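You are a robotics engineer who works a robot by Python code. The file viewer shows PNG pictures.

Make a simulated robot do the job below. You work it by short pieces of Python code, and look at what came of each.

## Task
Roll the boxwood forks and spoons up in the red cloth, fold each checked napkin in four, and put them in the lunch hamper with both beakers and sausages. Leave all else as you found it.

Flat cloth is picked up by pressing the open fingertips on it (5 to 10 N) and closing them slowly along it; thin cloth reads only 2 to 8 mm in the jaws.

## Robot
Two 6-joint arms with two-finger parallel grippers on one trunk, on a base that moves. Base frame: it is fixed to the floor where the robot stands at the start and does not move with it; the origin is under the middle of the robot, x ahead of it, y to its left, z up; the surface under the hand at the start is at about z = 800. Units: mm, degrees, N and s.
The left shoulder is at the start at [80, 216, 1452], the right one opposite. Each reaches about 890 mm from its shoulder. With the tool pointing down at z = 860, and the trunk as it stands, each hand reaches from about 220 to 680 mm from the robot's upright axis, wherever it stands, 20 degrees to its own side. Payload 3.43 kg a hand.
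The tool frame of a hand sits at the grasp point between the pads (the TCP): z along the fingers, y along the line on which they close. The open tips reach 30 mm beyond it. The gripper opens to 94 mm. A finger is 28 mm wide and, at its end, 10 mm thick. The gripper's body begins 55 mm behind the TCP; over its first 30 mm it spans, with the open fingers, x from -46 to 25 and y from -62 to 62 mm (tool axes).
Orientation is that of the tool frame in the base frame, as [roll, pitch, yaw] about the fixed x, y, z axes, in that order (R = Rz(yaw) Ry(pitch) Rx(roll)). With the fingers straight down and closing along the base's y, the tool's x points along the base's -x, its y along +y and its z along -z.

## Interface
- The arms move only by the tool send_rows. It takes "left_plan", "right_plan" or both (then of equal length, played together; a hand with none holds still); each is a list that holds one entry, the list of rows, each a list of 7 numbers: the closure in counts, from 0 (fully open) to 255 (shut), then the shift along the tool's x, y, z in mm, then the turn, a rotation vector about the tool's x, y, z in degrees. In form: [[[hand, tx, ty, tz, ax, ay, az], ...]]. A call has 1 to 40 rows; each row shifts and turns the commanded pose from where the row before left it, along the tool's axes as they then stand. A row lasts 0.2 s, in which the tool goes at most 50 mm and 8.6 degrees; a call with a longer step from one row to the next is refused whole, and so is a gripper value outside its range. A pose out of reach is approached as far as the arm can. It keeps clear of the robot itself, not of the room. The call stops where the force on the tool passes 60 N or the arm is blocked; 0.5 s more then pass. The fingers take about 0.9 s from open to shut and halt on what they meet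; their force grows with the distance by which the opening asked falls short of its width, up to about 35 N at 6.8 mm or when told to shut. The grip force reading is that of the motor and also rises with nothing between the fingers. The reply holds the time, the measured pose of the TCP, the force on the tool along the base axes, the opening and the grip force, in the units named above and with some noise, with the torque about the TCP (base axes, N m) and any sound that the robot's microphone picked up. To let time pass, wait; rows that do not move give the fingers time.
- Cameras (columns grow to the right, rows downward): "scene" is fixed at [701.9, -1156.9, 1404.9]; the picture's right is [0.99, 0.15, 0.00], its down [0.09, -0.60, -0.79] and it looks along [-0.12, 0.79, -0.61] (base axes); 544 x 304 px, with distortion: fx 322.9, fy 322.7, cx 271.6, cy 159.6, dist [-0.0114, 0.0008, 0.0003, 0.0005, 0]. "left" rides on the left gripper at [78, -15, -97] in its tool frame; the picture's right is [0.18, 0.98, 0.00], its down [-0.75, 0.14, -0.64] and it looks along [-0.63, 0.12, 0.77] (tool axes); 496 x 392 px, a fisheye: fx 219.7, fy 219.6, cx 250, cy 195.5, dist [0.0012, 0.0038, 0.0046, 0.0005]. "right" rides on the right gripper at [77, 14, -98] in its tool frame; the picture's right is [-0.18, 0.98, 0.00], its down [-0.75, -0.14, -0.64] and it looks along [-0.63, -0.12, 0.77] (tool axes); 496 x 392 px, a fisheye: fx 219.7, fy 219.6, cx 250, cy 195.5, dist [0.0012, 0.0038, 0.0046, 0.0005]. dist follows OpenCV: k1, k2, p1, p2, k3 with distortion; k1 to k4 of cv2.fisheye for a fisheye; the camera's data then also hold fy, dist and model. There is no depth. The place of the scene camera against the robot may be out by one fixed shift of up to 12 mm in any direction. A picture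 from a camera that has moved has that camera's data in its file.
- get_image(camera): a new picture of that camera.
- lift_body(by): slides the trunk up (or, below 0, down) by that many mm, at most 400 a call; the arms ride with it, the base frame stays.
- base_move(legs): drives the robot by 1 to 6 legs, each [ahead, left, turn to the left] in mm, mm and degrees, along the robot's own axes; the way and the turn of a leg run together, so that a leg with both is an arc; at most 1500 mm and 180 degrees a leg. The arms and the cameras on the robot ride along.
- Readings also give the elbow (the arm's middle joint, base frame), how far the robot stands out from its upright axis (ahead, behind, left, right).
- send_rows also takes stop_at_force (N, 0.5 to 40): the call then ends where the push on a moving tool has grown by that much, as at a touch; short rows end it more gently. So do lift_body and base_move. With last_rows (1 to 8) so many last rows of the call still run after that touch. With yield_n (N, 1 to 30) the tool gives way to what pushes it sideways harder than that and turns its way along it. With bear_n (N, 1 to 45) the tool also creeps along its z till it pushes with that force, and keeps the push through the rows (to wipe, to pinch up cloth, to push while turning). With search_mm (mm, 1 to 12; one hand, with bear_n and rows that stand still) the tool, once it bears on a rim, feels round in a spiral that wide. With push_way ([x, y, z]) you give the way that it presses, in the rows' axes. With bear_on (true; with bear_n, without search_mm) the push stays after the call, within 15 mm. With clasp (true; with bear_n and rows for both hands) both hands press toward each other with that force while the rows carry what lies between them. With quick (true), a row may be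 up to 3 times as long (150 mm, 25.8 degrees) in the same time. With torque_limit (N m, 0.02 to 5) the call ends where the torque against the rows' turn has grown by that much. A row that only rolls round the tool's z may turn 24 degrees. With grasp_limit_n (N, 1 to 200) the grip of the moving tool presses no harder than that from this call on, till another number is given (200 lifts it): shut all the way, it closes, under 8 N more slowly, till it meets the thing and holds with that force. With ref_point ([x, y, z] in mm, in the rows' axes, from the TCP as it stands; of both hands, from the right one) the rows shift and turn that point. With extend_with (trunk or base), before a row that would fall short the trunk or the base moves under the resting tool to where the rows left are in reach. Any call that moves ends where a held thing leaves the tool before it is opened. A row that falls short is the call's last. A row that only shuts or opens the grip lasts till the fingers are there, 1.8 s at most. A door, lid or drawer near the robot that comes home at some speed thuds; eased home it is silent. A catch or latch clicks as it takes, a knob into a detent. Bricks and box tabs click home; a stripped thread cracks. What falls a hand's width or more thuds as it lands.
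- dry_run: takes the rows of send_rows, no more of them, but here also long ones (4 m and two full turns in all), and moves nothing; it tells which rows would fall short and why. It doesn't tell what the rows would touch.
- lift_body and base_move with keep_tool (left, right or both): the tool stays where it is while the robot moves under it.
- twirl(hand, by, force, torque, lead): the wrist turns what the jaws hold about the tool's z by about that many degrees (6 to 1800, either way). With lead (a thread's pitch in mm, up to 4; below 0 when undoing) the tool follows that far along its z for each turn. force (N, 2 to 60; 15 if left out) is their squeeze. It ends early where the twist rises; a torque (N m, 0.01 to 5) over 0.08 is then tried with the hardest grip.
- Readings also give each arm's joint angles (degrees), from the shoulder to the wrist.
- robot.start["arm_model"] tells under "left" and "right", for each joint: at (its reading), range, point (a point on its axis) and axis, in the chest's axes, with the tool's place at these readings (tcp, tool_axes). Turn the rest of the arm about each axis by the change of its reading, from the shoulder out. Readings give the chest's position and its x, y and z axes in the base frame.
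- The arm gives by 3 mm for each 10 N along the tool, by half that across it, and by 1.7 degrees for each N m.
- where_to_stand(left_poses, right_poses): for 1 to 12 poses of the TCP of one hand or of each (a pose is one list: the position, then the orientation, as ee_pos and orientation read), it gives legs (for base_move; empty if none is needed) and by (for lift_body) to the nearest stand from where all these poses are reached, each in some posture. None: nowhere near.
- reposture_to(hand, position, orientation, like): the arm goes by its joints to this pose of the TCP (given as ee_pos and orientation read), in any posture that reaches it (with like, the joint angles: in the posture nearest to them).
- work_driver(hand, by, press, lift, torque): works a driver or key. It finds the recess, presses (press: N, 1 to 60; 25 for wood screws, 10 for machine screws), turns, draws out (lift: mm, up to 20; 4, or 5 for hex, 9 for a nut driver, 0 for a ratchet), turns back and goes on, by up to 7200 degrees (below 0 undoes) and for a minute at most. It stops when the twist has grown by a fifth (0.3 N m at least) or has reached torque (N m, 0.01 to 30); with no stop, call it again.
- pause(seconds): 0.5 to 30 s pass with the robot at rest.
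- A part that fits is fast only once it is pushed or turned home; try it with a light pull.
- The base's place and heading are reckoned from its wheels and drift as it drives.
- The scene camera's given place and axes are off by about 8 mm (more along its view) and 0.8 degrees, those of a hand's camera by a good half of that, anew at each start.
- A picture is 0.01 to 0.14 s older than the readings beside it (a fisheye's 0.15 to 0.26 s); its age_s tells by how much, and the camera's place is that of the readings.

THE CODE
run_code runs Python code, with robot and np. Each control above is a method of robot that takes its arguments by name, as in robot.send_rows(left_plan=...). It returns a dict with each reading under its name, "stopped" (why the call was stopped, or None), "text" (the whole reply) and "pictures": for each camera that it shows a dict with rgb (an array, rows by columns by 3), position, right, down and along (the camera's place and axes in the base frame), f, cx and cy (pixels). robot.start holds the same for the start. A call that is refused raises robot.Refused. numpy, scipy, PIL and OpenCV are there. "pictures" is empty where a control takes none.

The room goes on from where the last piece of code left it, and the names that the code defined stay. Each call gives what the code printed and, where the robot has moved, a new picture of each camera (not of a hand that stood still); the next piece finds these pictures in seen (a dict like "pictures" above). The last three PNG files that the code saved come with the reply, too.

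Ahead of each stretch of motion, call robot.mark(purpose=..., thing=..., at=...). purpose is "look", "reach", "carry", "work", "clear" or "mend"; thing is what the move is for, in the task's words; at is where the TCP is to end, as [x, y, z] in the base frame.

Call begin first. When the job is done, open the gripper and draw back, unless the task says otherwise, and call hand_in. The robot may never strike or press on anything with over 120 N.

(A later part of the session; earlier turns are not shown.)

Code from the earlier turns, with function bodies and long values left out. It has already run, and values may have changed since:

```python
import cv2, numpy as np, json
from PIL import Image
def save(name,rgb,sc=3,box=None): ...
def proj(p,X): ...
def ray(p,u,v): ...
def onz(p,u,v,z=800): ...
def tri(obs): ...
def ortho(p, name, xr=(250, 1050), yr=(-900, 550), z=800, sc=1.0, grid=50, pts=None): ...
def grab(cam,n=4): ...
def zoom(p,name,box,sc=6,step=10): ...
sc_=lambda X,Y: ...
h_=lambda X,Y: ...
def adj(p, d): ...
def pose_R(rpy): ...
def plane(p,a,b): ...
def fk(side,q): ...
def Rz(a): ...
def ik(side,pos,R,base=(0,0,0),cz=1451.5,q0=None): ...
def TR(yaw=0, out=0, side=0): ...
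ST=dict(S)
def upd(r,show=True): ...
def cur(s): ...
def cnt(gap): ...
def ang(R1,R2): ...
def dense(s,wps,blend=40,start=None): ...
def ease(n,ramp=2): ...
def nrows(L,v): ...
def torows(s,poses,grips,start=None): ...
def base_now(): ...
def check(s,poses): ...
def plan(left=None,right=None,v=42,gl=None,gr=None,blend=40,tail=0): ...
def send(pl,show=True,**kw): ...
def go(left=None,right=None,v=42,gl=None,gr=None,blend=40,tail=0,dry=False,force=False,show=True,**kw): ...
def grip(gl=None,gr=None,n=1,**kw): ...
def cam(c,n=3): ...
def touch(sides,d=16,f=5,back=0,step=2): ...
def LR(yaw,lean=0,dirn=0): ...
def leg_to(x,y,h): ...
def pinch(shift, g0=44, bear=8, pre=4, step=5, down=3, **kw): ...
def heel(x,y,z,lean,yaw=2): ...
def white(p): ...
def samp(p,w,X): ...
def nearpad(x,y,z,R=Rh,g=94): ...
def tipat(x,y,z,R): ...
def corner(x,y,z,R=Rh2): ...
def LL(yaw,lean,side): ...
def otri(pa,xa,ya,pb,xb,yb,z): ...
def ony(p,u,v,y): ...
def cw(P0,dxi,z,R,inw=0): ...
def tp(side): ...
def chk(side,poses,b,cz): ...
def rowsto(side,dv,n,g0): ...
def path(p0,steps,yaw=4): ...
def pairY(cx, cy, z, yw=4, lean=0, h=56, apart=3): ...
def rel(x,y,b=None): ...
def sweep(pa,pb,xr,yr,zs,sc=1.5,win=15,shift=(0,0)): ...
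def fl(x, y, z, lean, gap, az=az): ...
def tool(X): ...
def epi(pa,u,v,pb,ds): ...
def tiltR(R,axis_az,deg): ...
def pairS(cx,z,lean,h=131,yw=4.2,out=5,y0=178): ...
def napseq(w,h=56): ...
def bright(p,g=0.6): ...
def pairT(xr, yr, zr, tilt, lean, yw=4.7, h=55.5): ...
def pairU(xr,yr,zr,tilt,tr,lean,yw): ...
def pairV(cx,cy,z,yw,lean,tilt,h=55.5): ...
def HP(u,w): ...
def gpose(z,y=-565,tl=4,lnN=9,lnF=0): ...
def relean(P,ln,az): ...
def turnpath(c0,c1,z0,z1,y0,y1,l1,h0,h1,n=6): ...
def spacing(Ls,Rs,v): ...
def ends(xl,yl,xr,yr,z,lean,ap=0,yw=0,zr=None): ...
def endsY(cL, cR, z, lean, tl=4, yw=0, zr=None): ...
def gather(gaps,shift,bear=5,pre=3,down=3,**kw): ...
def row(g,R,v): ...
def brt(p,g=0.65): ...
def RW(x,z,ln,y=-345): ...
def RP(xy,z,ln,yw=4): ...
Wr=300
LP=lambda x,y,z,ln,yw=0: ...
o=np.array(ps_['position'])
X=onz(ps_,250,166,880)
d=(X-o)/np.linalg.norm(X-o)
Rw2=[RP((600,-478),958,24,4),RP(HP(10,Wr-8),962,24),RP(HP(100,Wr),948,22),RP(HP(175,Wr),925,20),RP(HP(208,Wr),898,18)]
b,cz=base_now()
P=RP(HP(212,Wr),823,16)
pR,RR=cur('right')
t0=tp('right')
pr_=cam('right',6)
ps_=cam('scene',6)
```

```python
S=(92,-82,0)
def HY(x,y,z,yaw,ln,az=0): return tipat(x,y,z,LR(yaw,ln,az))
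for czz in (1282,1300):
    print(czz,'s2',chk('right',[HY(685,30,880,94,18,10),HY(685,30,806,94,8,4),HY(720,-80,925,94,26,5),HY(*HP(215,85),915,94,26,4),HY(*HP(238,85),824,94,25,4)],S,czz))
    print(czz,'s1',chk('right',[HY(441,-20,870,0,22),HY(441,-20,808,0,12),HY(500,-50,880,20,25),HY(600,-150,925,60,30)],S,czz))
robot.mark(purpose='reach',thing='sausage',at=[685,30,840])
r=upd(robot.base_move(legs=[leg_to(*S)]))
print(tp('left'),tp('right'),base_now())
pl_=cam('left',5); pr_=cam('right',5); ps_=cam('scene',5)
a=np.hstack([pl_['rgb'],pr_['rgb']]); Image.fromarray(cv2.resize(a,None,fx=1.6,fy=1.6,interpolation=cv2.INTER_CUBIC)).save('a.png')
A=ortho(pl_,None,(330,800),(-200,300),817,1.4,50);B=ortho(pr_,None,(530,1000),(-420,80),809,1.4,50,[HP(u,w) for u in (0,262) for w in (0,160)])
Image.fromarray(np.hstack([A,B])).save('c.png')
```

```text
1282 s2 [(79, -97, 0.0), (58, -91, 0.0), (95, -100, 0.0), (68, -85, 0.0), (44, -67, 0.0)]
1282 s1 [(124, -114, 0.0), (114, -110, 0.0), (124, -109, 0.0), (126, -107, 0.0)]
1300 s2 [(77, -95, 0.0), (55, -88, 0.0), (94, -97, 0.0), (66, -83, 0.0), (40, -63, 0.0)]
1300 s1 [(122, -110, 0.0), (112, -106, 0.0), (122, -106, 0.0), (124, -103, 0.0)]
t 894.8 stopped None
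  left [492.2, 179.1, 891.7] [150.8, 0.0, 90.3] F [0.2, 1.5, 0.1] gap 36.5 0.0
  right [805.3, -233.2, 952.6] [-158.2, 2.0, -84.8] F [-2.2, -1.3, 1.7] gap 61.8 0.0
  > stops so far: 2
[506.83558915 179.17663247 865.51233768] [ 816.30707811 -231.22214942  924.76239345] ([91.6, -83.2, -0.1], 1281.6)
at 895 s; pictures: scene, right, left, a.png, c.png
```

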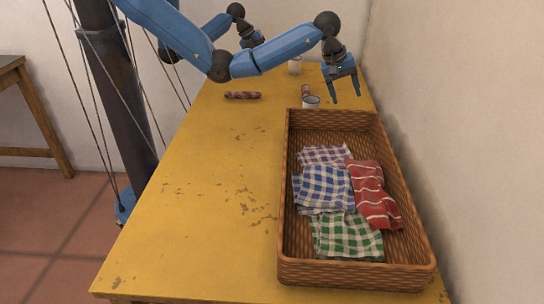

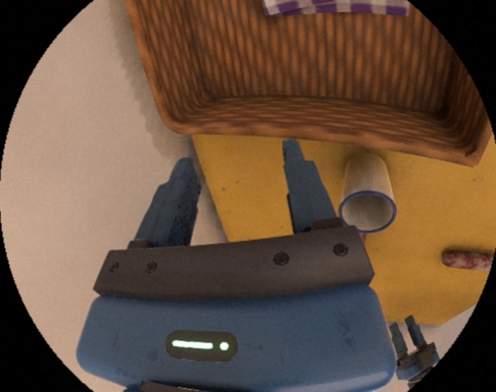

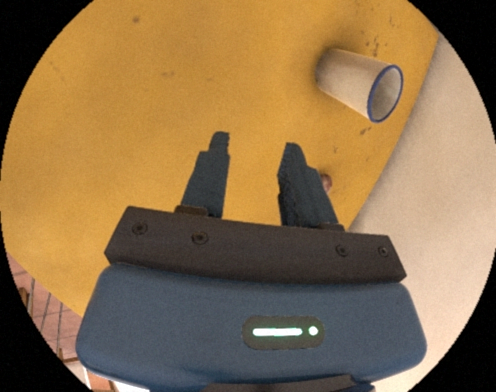

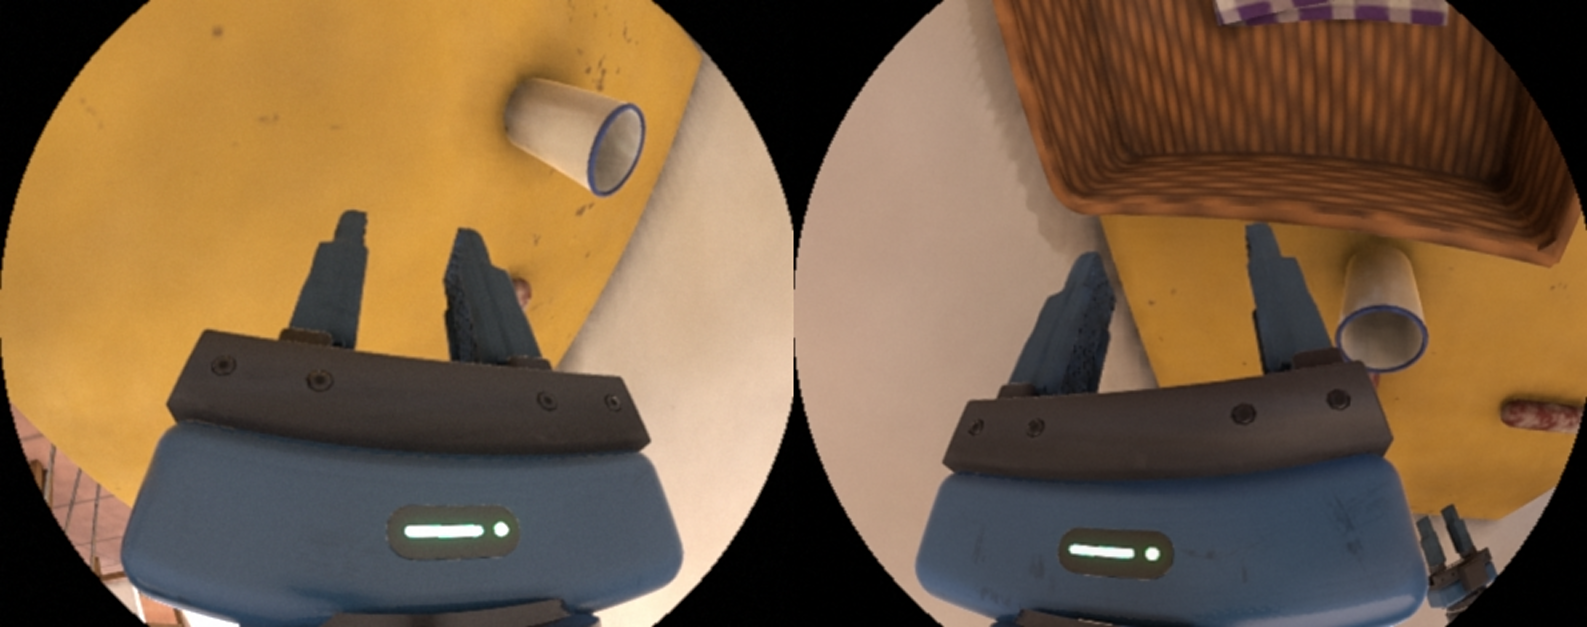

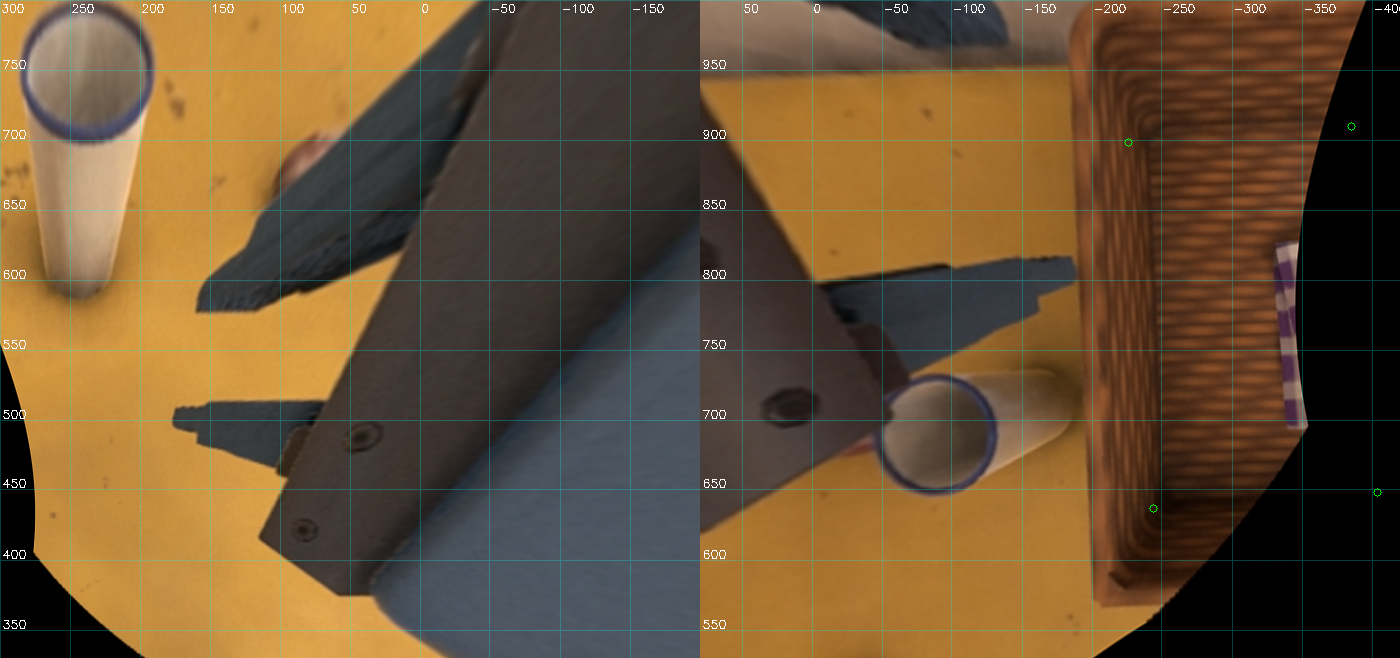

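```python
def HQ(u,w):
    a=np.radians(4.0); return np.array([644,-257.])+u*np.array([np.cos(a),np.sin(a)])+w*np.array([np.sin(a),-np.cos(a)])
Ws=[HY(745,-90,928,94,24,5),HY(695,0,905,94,19,8),HY(685,22,868,94,14,4)]
go(right=Ws,v=42,dry=True)
r=go(right=Ws,v=42,gr=cnt(62))
print(tp('right'))
pr_=cam('right',5)
ortho(pr_,'c.png',(600,780),(-120,160),817,4,25)
```

```text
ik right worst 0 [-34.8  36.9   0.   74.5  -7.2 -99.3 -61.2] elbow z 1001.0 rows 10
every row is in reach
t 897.2 stopped None
  left [492.0, 181.1, 891.3] [150.8, 0.1, 90.3] F [0.8, 0.5, 0.6] gap 36.5 0.0
  right [677.2, 23.4, 897.0] [-165.8, -0.1, -85.9] F [-1.3, -3.6, 0.6] gap 61.8 0.1
  > right joints allow a turn about the tool's z of: [230.0, -110.0]
  > stops so far: 2
[684.54401694  23.87553543 867.9166838 ]
at 897 s; pictures: scene, right, c.png
```

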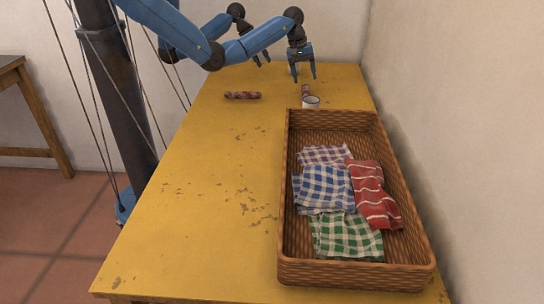

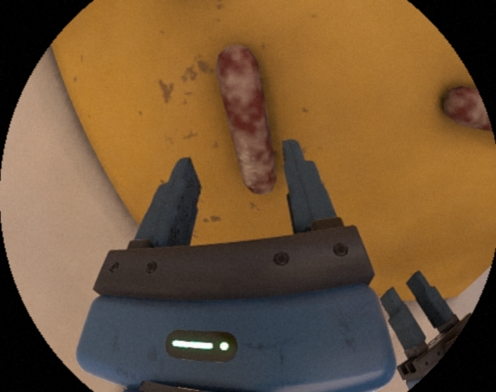

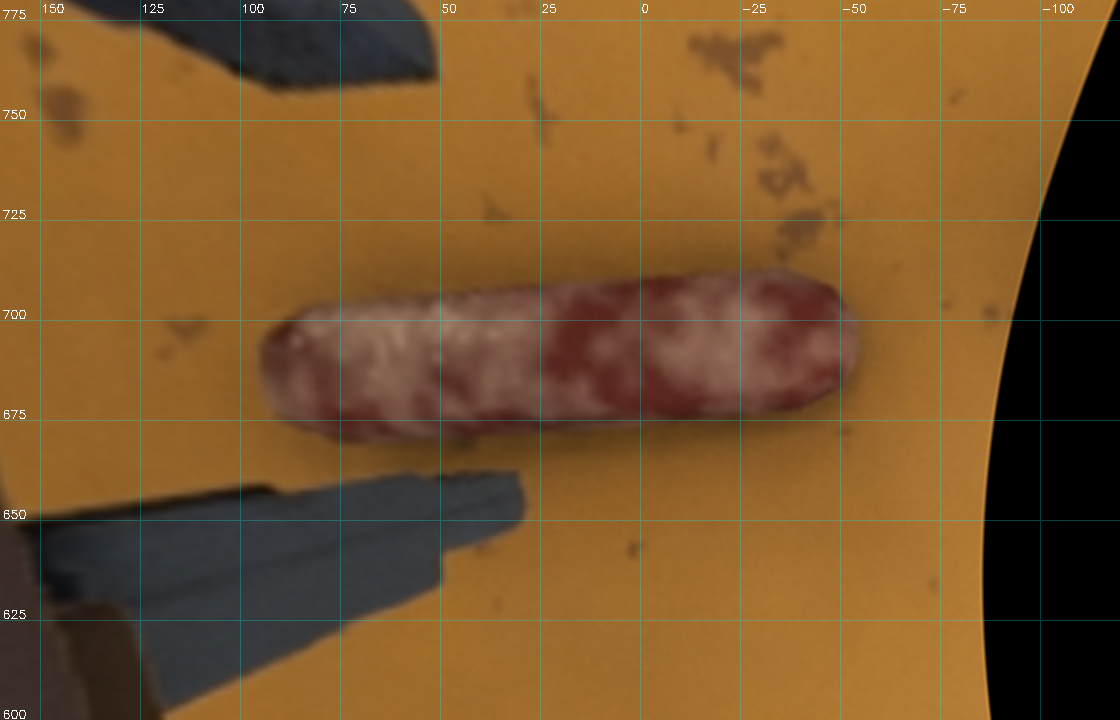

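```python
robot.mark(purpose='reach',thing='sausage',at=[688,20,839])
go(right=[HY(690,20,840,94,9,4),HY(692,20,808,94,6,4)],v=20,blend=10,gr=cnt(54),show=False)
print(tp('right'),ST['right_wrist_force'])
r=grip(None,255,n=2,grasp_limit_n=14)
print(tp('right'))
```

```text
[692.2203824   20.22808489 807.86452491] [-1.5, -1.5, 1.3]
t 900.5 stopped None
  left [492.1, 181.2, 891.2] [150.8, 0.1, 90.3] F [0.6, 0.4, 0.5] gap 36.5 0.1
  right [688.7, 20.2, 838.2] [-174.1, 0.2, -85.9] F [-1.2, -2.3, 1.6] gap 34.6 13.7
  > right joints allow a turn about the tool's z of: [230.0, -110.0]
  > stops so far: 2
[691.76843653  20.52438035 808.35909729]
at 901 s; pictures: scene, right
```

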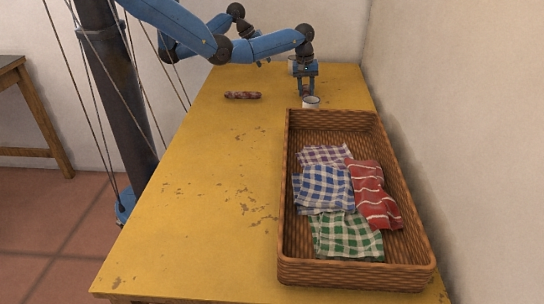

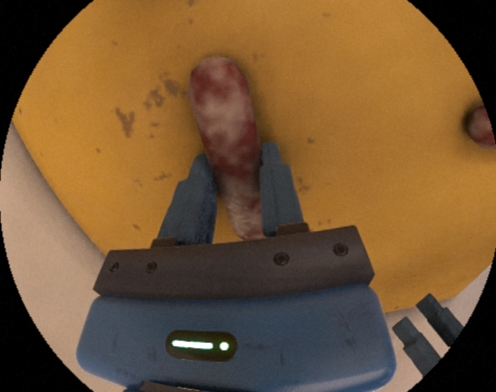

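```python
b,cz=base_now()
Ws=[HY(698,20,860,94,11,4),HY(738,-10,918,94,21,4),HY(810,-190,928,94,24,4),HY(*HQ(205,84),912,94,23,4),HY(*HQ(218,84),865,94,22,4)]
print(chk('right',Ws+[HY(*HQ(226,84),821,94,22,4)],b,cz))
robot.mark(purpose='carry',thing='sausage',at=[864,-326,849])
r=go(right=Ws,v=36,blend=30)
print(tp('right'))
pr_=cam('right',5); ps_=cam('scene',5)
ortho(pr_,'c.png',(760,960),(-460,-200),809,4,25,[HQ(u,w) for u in (205,239,258) for w in (0,10,158)])
zoom(ps_,'b.png',(300,90,410,200),8)
```

```text
[(67, -98, 0.0), (77, -97, 0.0), (79, -94, 0.0), (65, -87, 0.0), (53, -78, 0.0), (40, -68, 0.0)]
t 904.4 stopped None
  left [492.2, 181.0, 891.2] [150.8, 0.1, 90.3] F [0.4, 0.4, 0.7] gap 36.5 0.0
  right [854.8, -326.4, 893.6] [-158.0, -0.4, -86.4] F [-0.6, -2.0, 1.1] gap 34.6 13.2
  > right joints allow a turn about the tool's z of: [270.0, -70.0]
  > stops so far: 2
[ 866.02821491 -325.88815189  865.78516221]
at 904 s; pictures: scene, right, c.png, b.png
```

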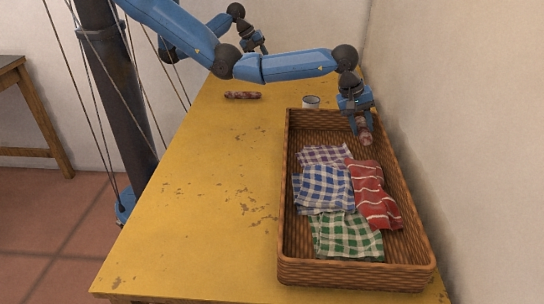

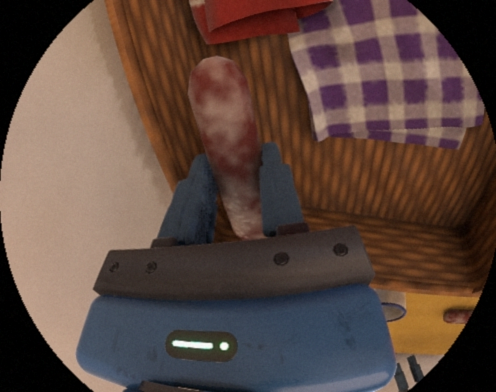

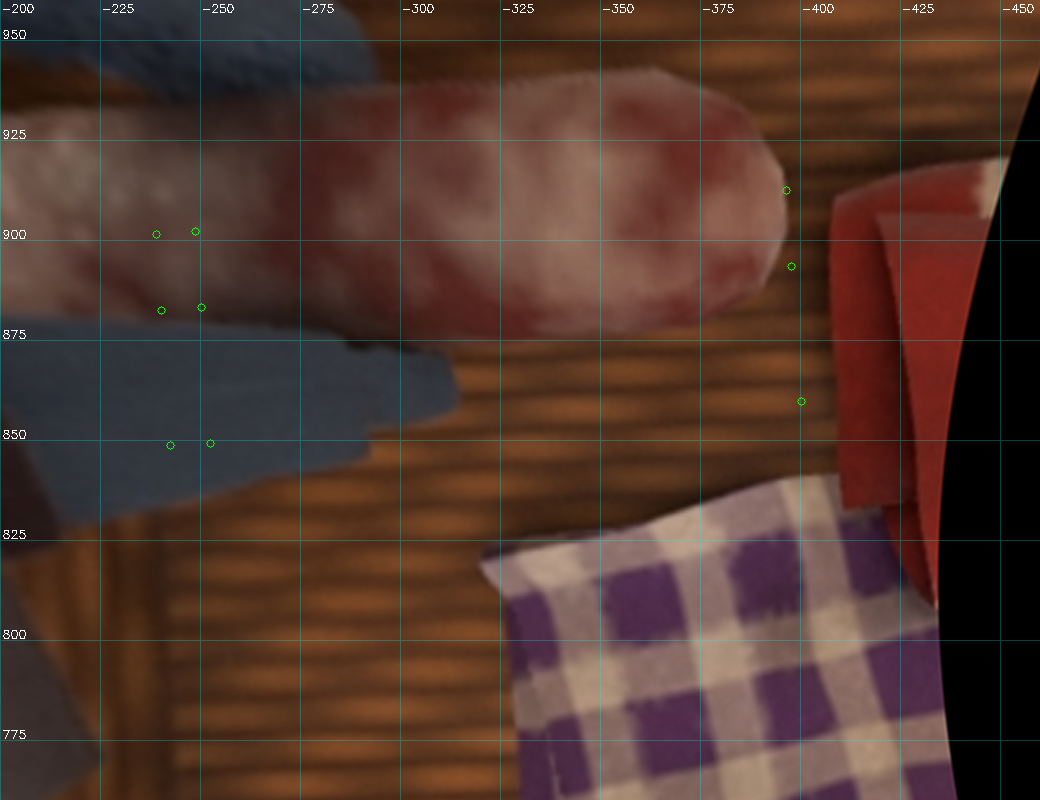

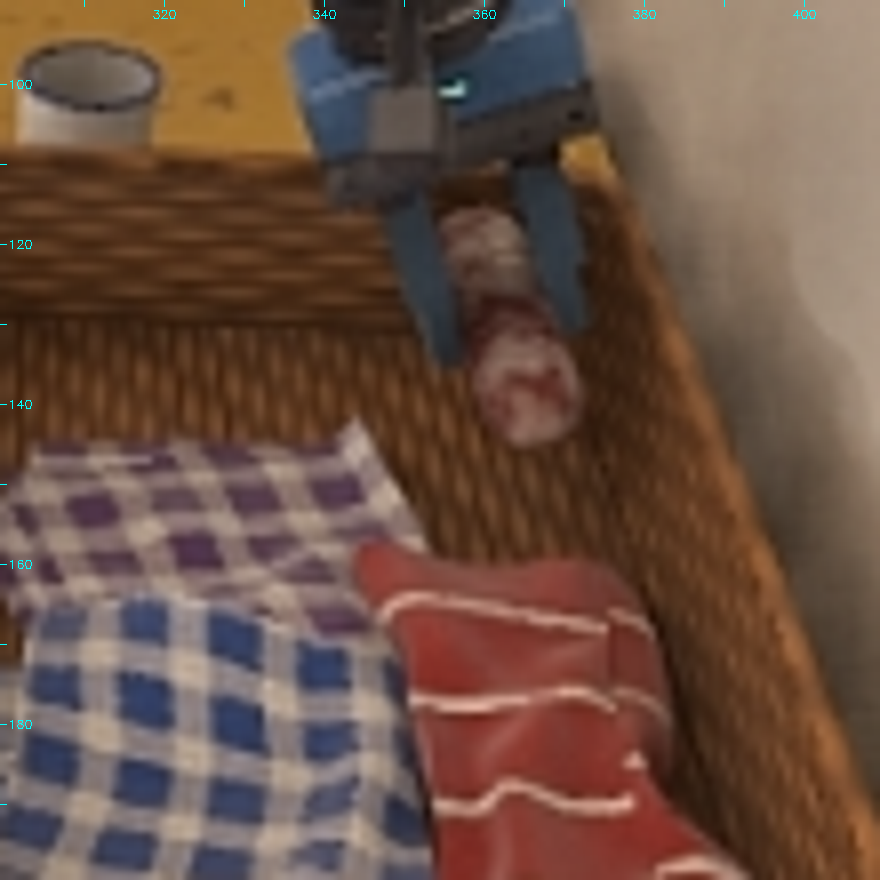

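```python
r=go(right=[HY(*HQ(226,84),835,94,22,4)],v=20,show=False)
r=go(right=[HY(*HQ(229,84),819.5,94,22,4)],v=6,stop_at_force=5)
print(tp('right'))
robot.mark(purpose='clear',thing='sausage',at=[820,-320,950])
grip(None,cnt(42),n=2)
t0=tp('right')
r=go(right=[HY(t0[0]-14,t0[1]-1,t0[2]+36,94,22,4),HY(t0[0]-45,t0[1]+10,922,94,24,4)],v=30,blend=15)
pr_=cam('right',4); ps_=cam('scene',5)
ortho(pr_,'c.png',(760,960),(-460,-200),826,4,25)
zoom(ps_,'b.png',(300,90,410,200),8)
```

```text
t 907.2 stopped None
  left [492.3, 181.1, 891.1] [150.8, 0.1, 90.3] F [0.6, 0.5, 0.7] gap 36.5 0.0
  right [866.6, -326.3, 847.3] [-158.1, 0.1, -85.9] F [-3.4, -1.7, 1.0] gap 34.6 13.2
  > right joints allow a turn about the tool's z of: [270.0, -70.0]
  > stops so far: 2
[ 877.75752333 -325.45151277  819.46495478]
t 908.1 stopped None
  left [492.2, 181.2, 891.1] [150.8, 0.1, 90.3] F [0.6, 0.5, 0.5] gap 36.5 0.0
  right [866.9, -326.5, 848.0] [-158.1, 0.1, -85.8] F [-2.6, -1.5, 1.9] gap 41.6 0.1
  > right joints allow a turn about the tool's z of: [270.0, -70.0]
  > stops so far: 2
t 909.8 stopped None
  left [492.2, 181.2, 891.2] [150.8, 0.1, 90.3] F [0.4, 0.6, 0.8] gap 36.5 0.1
  right [820.2, -316.1, 949.0] [-156.1, 0.1, -86.0] F [-2.2, -2.0, -1.1] gap 41.6 0.0
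  > right joints allow a turn about the tool's z of: [260.0, -70.0]
  > stops so far: 2
at 910 s; pictures: scene, right, c.png, b.png
```

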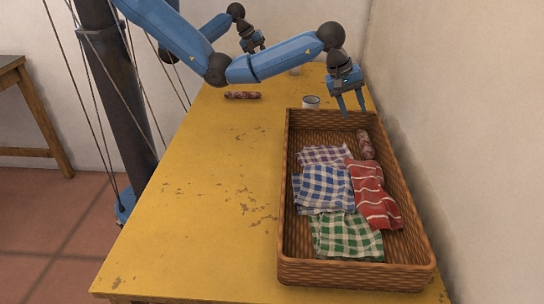

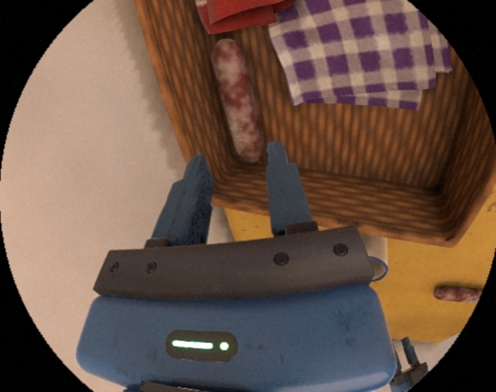

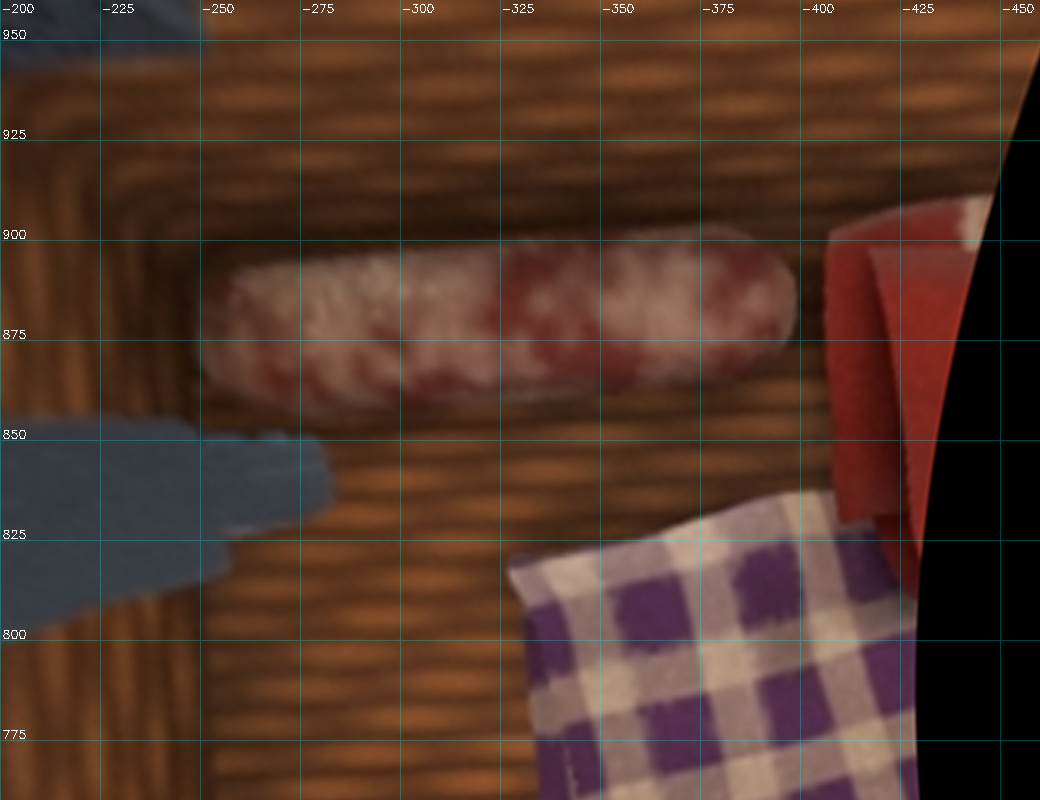

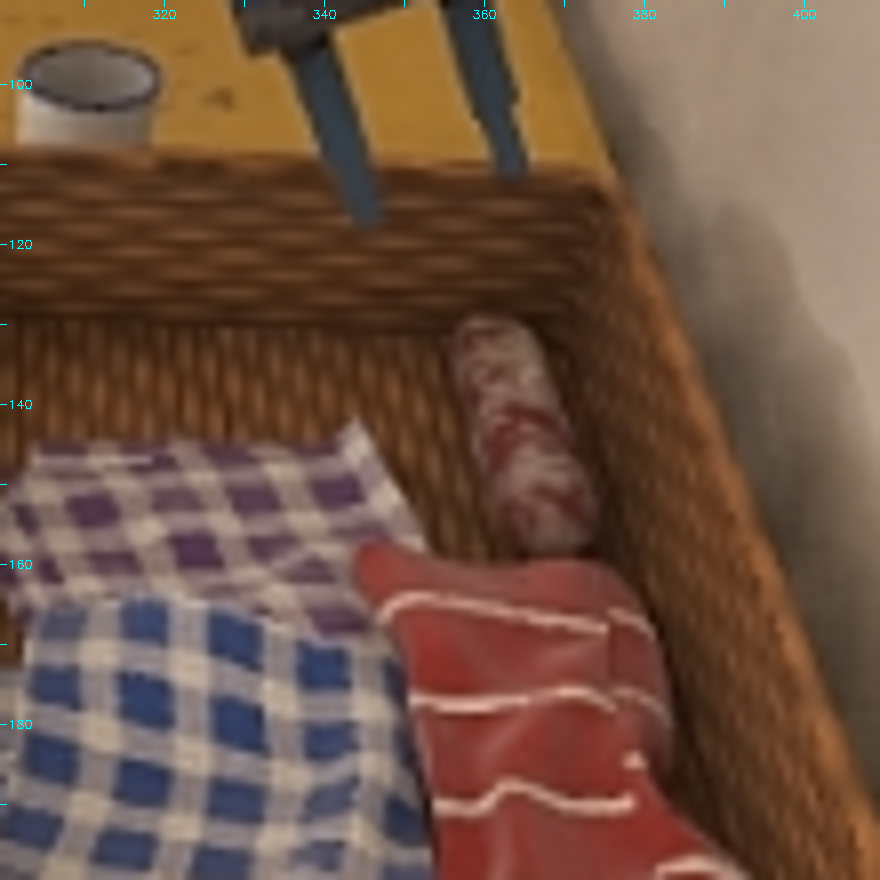

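```python
print(onz(pr_,436,293,817).round())
robot.mark(purpose='reach',thing='sausage',at=[437,-30,839])
Ws=[HY(720,-235,930,70,27,2),HY(590,-120,912,30,27,0),HY(480,-45,875,3,22,0),HY(452,-32,858,0,19,0)]
print(chk('right',Ws,b,cz))
go(right=Ws+[HY(444,-30,808,0,10,0)],v=42,dry=True)
```

```text
[508. -21. 817.]
[(106, -102, 0.0), (122, -108, 0.0), (124, -112, 0.0), (123, -113, 0.0)]
ik right worst 0 [ -49.2    3.3    0.   114.9   -8.1 -111.4   45.7] elbow z 922.0 rows 16
every row is in reach
at 910 s; pictures: scene
```

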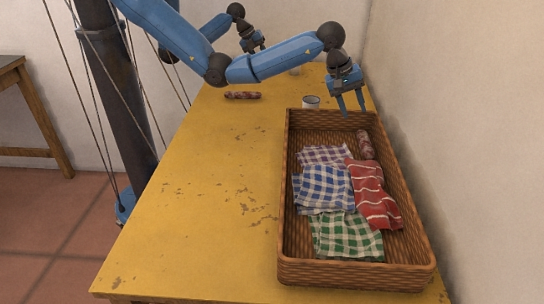

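```python
r=go(right=Ws,v=42,gr=cnt(60))
print(tp('right'))
pr_=cam('right',5)
ortho(pr_,'c.png',(330,560),(-120,80),817,4,25)
```

```text
t 913.3 stopped None
  left [492.1, 181.2, 891.2] [150.8, 0.1, 90.3] F [0.5, 0.6, 0.7] gap 36.5 0.1
  right [443.1, -30.9, 884.2] [-179.6, 19.4, 179.9] F [-1.9, -0.5, 0.9] gap 60.5 0.1
  > right joints allow a turn about the tool's z of: [120.0, -210.0]
  > stops so far: 2
[453.06421041 -31.12682897 855.90400983]
at 913 s; pictures: scene, right, c.png
```

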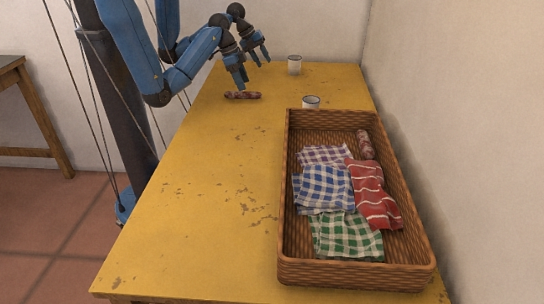

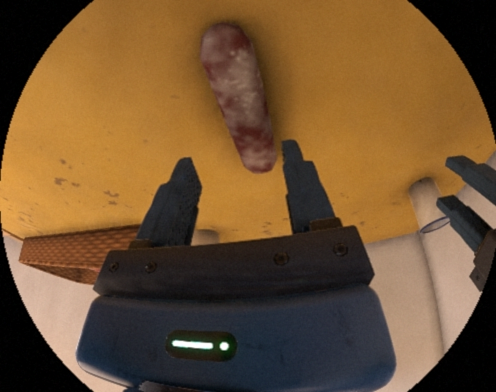

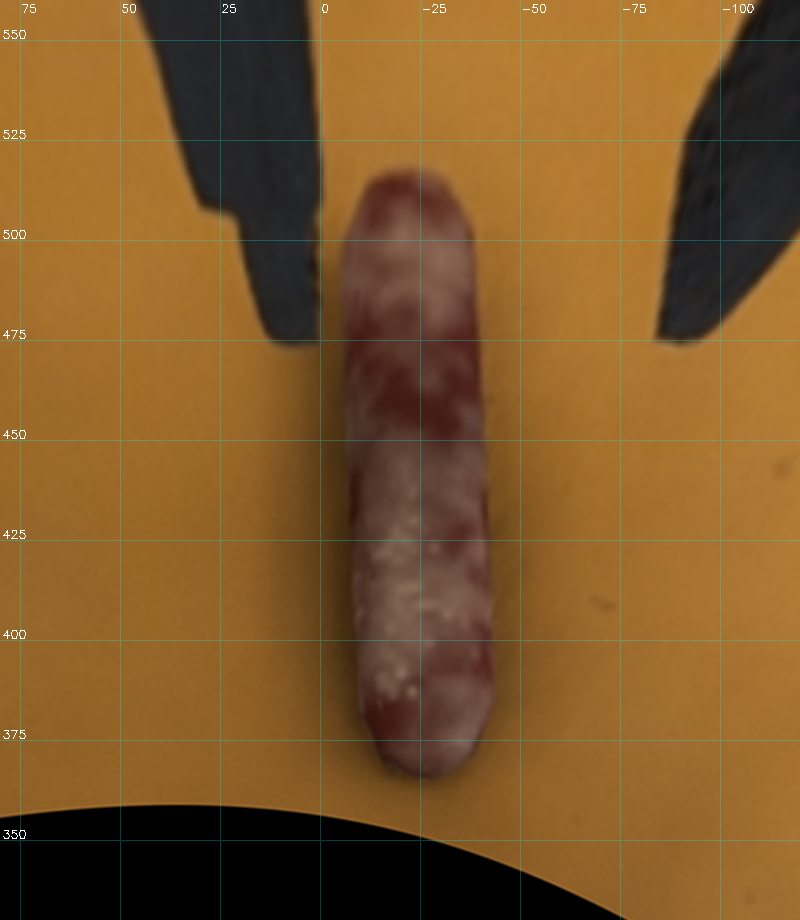

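```python
go(right=[HY(446,-25,832,2,14,2),HY(441.5,-24.3,807.5,2,10,2)],v=20,blend=10,gr=cnt(54),show=False)
r=grip(None,255,n=2,grasp_limit_n=14)
print(tp('right'))
def SP(xy,z,yaw,ln,l0=10): return tipat(xy[0],xy[1],z,tiltR(LR(yaw,l0,yaw),4,ln))
Ws=[SP((452,-25),845,3,7),SP((510,-35),892,15,14),SP((610,-90),928,48,20),SP((725,-215),930,82,24),SP(HQ(170,84),915,94,22),SP(HQ(182,84),868,94,20)]
print(chk('right',Ws+[SP(HQ(186,84),821,94,18)],b,cz))
assert 30<ST['right_finger_gap']<38
go(right=Ws,v=36,blend=30,dry=True)
```

```text
t 916.2 stopped None
  left [492.1, 181.2, 891.2] [150.8, 0.1, 90.3] F [0.6, 0.5, 0.7] gap 36.5 0.1
  right [436.6, -24.6, 837.7] [179.6, 9.7, -178.0] F [-0.7, -2.4, 0.8] gap 34.6 13.6
  > right joints allow a turn about the tool's z of: [120.0, -210.0]
  > stops so far: 2
[441.64416983 -24.21428824 808.12961655]
[(120, -112, 0.0), (123, -110, 0.0), (120, -106, 0.0), (103, -102, 0.0), (73, -94, 0.0), (62, -87, 0.0), (50, -79, 0.0)]
ik right worst 0 [   7.3   42.6    0.    62.1   13.7  -87.1 -101.7] elbow z 922.0 rows 21
every row is in reach
at 916 s; pictures: scene, right
```

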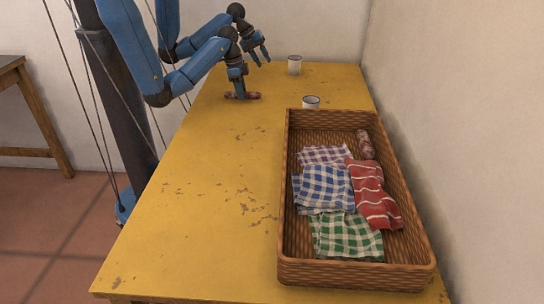

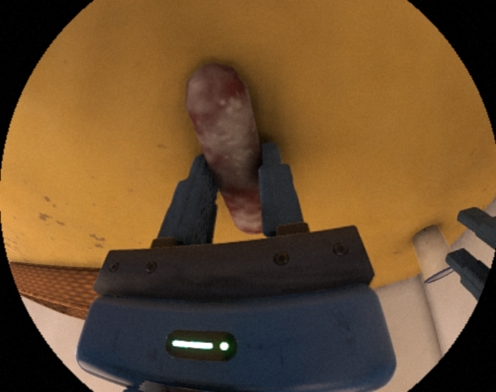

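```python
robot.mark(purpose='carry',thing='sausage',at=[826,-333,850])
r=go(right=Ws+[SP(HQ(185,84),838,94,18)],v=36,blend=30,show=False)
r=go(right=[SP(HQ(186,84),821.5,94,18)],v=6,stop_at_force=5)
print(tp('right'))
pr_=cam('right',4); ps_=cam('scene',5)
zoom(ps_,'b.png',(300,90,410,200),8)
```

```text
t 922.9 stopped None
  left [492.3, 181.1, 891.1] [150.8, 0.1, 90.3] F [0.4, 0.6, 0.9] gap 36.5 0.1
  right [826.4, -333.0, 849.8] [-161.7, 9.2, -82.7] F [-2.0, -3.1, -0.6] gap 34.6 13.1
  > right joints allow a turn about the tool's z of: [270.0, -60.0]
  > stops so far: 2
[ 835.16478695 -327.28613351  821.6836304 ]
at 923 s; pictures: scene, right, b.png
```

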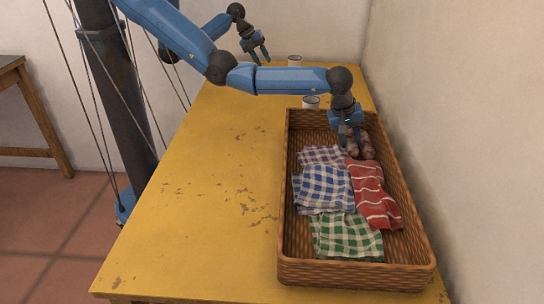

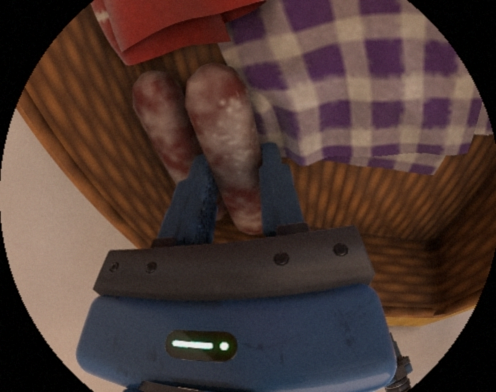

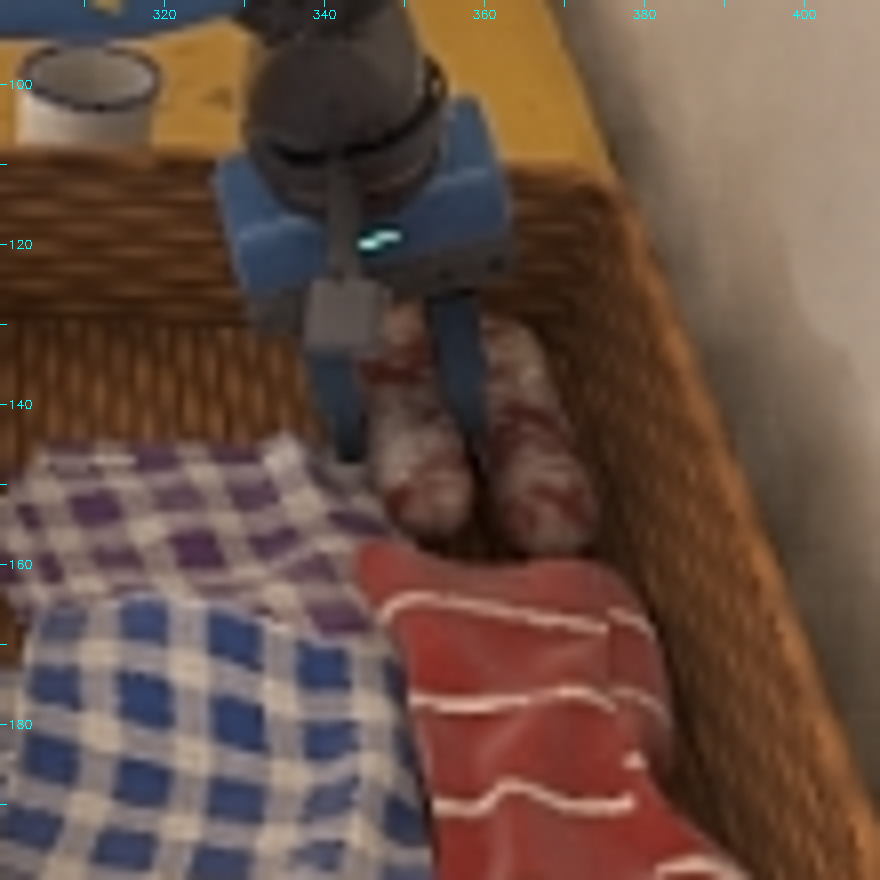

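```python
robot.mark(purpose='clear',thing='sausage',at=[790,-325,950])
grip(None,cnt(41),n=2)
t0=tp('right')
def BG(xy,zg,yaw,ln=22,back=0):
    R=LR(yaw,ln,yaw); G=np.array([xy[0],xy[1],zg]); T=G+R@[0,0,20-back]
    return tipat(T[0],T[1],T[2],R)
print('place L',[(yw,chk('left',[BG(HQ(45,52),960,yw),BG(HQ(45,52),869,yw)],b,cz)) for yw in (-20,-35)])
print('R',chk('right',[BG((710,-151),861,4,back=60),BG((710,-151),861,4),BG((710,-151),960,4),BG(HQ(118,52),960,4),BG(HQ(118,52),869,4)],b,cz))
print('L',chk('left',[BG((617,243),861,8,back=60),BG((617,243),861,8),BG((640,150),940,0),BG((690,-50),960,-20)],b,cz))
r=go(right=[SP((t0[0]-11,t0[1]-6),t0[2]+36,94,18),SP((t0[0]-40,t0[1]-4),920,90,21,8)],v=30,blend=15,show=False)
pr_=cam('right',4); ps_=cam('scene',5)
ortho(pr_,'c.png',(630,930),(-460,-100),809,3,25,[HQ(118,52),HQ(45,52)])
zoom(ps_,'b.png',(280,90,410,200),7)
```

```text
t 923.6 stopped None
  left [492.2, 181.1, 891.1] [150.8, 0.1, 90.3] F [0.5, 0.6, 1.0] gap 36.5 0.1
  right [826.7, -333.3, 850.0] [-161.7, 9.2, -82.7] F [-1.6, -3.0, 0.8] gap 40.3 0.0
  > right joints allow a turn about the tool's z of: [270.0, -60.0]
  > stops so far: 2
place L [(-20, [(63, -91, 0.0), (52, -78, 0.0)]), (-35, [(65, -91, 0.0), (55, -78, 0.0)])]
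R [(101, -103, 0.0), (91, -93, 0.0), (99, -108, 0.0), (91, -103, 0.0), (83, -90, 0.0)]
L [(122, -110, 0.0), (113, -99, 0.0), (118, -112, 0.0), (102, -108, 0.0)]
at 926 s; pictures: scene, right, c.png, b.png
```

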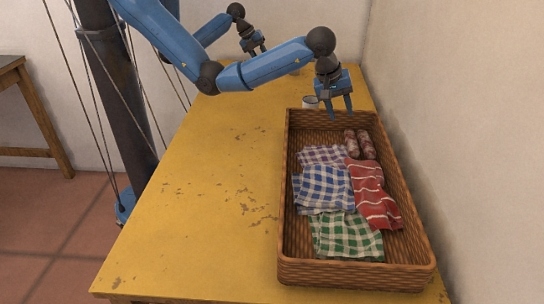

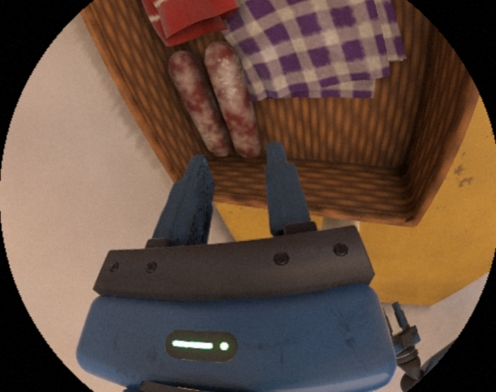

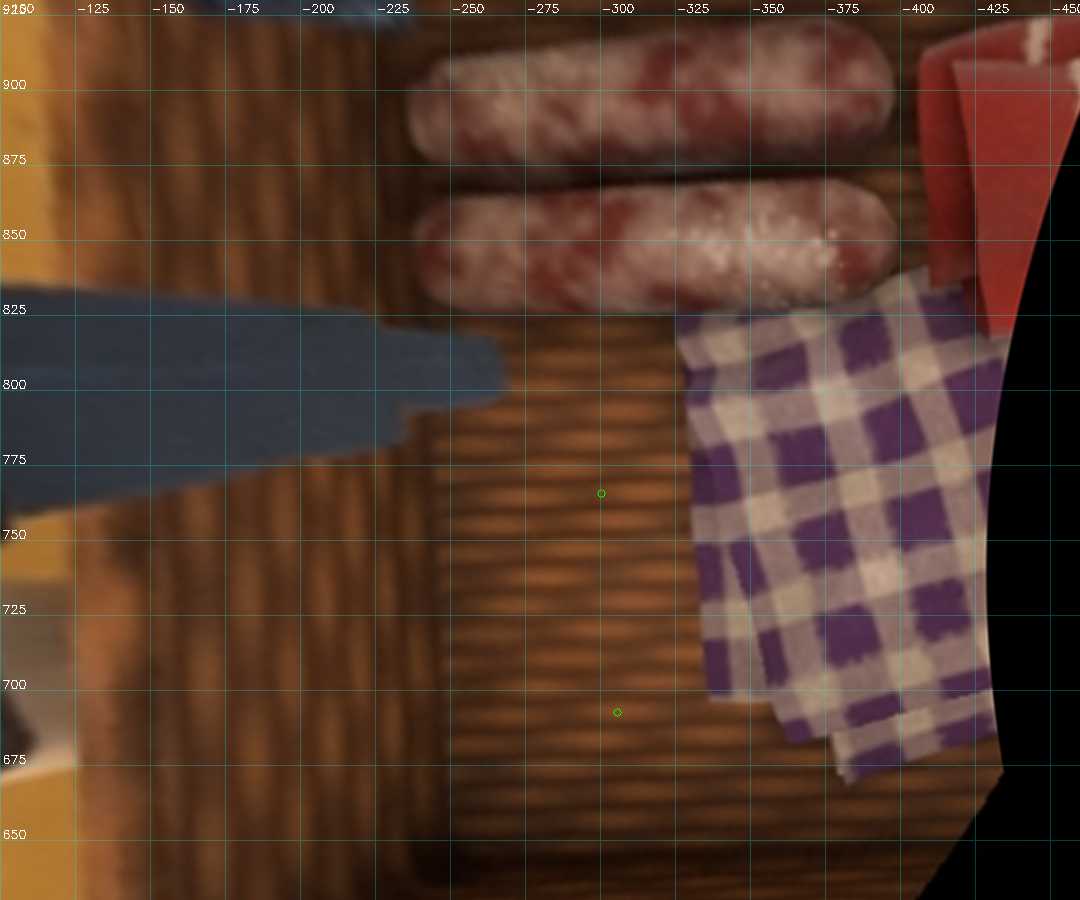

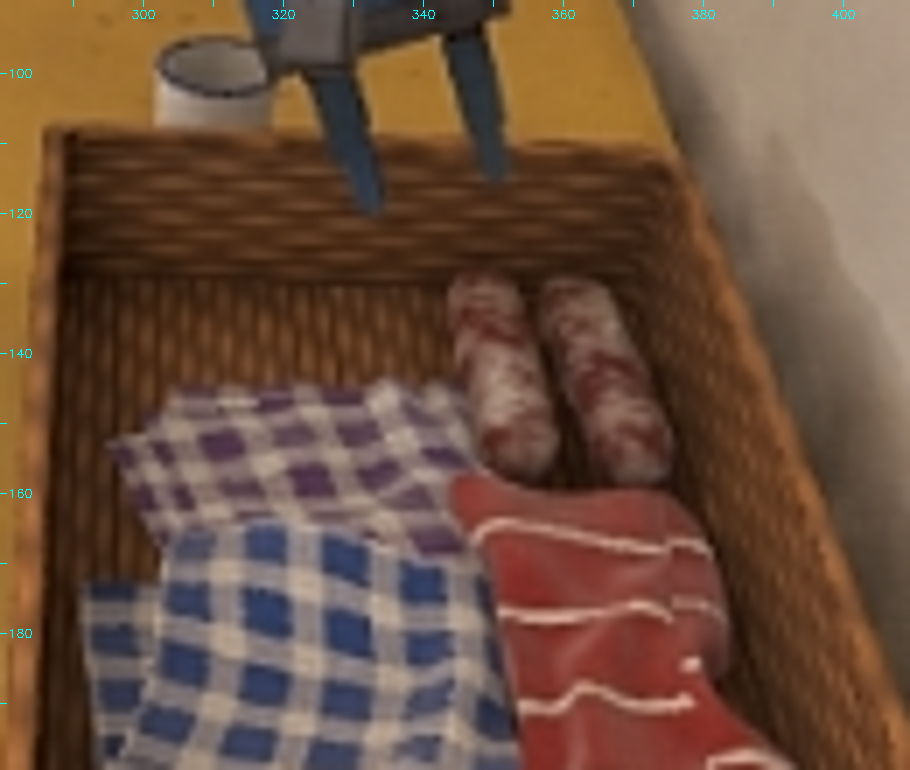

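```python
robot.mark(purpose='reach',thing='beakers',at=[706,-151,870])
Rw=[HY(750,-265,930,60,22,4),BG((710,-151),866,10,back=75)]
Lw=[HY(545,205,905,-50,26,0),BG((617,243),866,4,back=75)]
go(left=Lw,right=Rw,v=42,dry=True)
r=go(left=Lw,right=Rw,v=42,gl=cnt(86),gr=cnt(86),blend=25)
print(tp('left'),tp('right'))
pl_=cam('left',5); pr_=cam('right',5); ps_=cam('scene',5)
a=np.hstack([pl_['rgb'],pr_['rgb']]); Image.fromarray(cv2.resize(a,None,fx=1.6,fy=1.6,interpolation=cv2.INTER_CUBIC)).save('a.png')
zoom(pl_,'b.png',(190,60,320,190),7); zoom(pr_,'c.png',(170,60,300,190),7)
```

```text
ik left worst 0.7 [  17.    10.7    0.   125.1    5.3 -114.    -9.9] elbow z 918.0 rows 14
ik right worst 0 [ -16.7   23.8    0.   105.    -2.6 -106.9    5.4] elbow z 965.0 rows 14
every row is in reach
t 928.9 stopped None
  left [585.0, 241.1, 944.8] [180.0, 22.1, -176.0] F [-0.1, 0.2, 0.1] gap 86.4 0.1
  right [678.0, -156.4, 944.0] [-179.8, 22.3, -169.8] F [-0.7, -3.2, 0.8] gap 85.8 0.0
  > left joints allow a turn about the tool's z of: [160.0, -180.0]
  > right joints allow a turn about the tool's z of: [160.0, -170.0]
  > stops so far: 2
[596.25923399 241.88732234 917.00414107] [ 689.22224854 -154.48719993  916.24387755]
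at 929 s; pictures: scene, right, left, a.png, b.png, c.png
```

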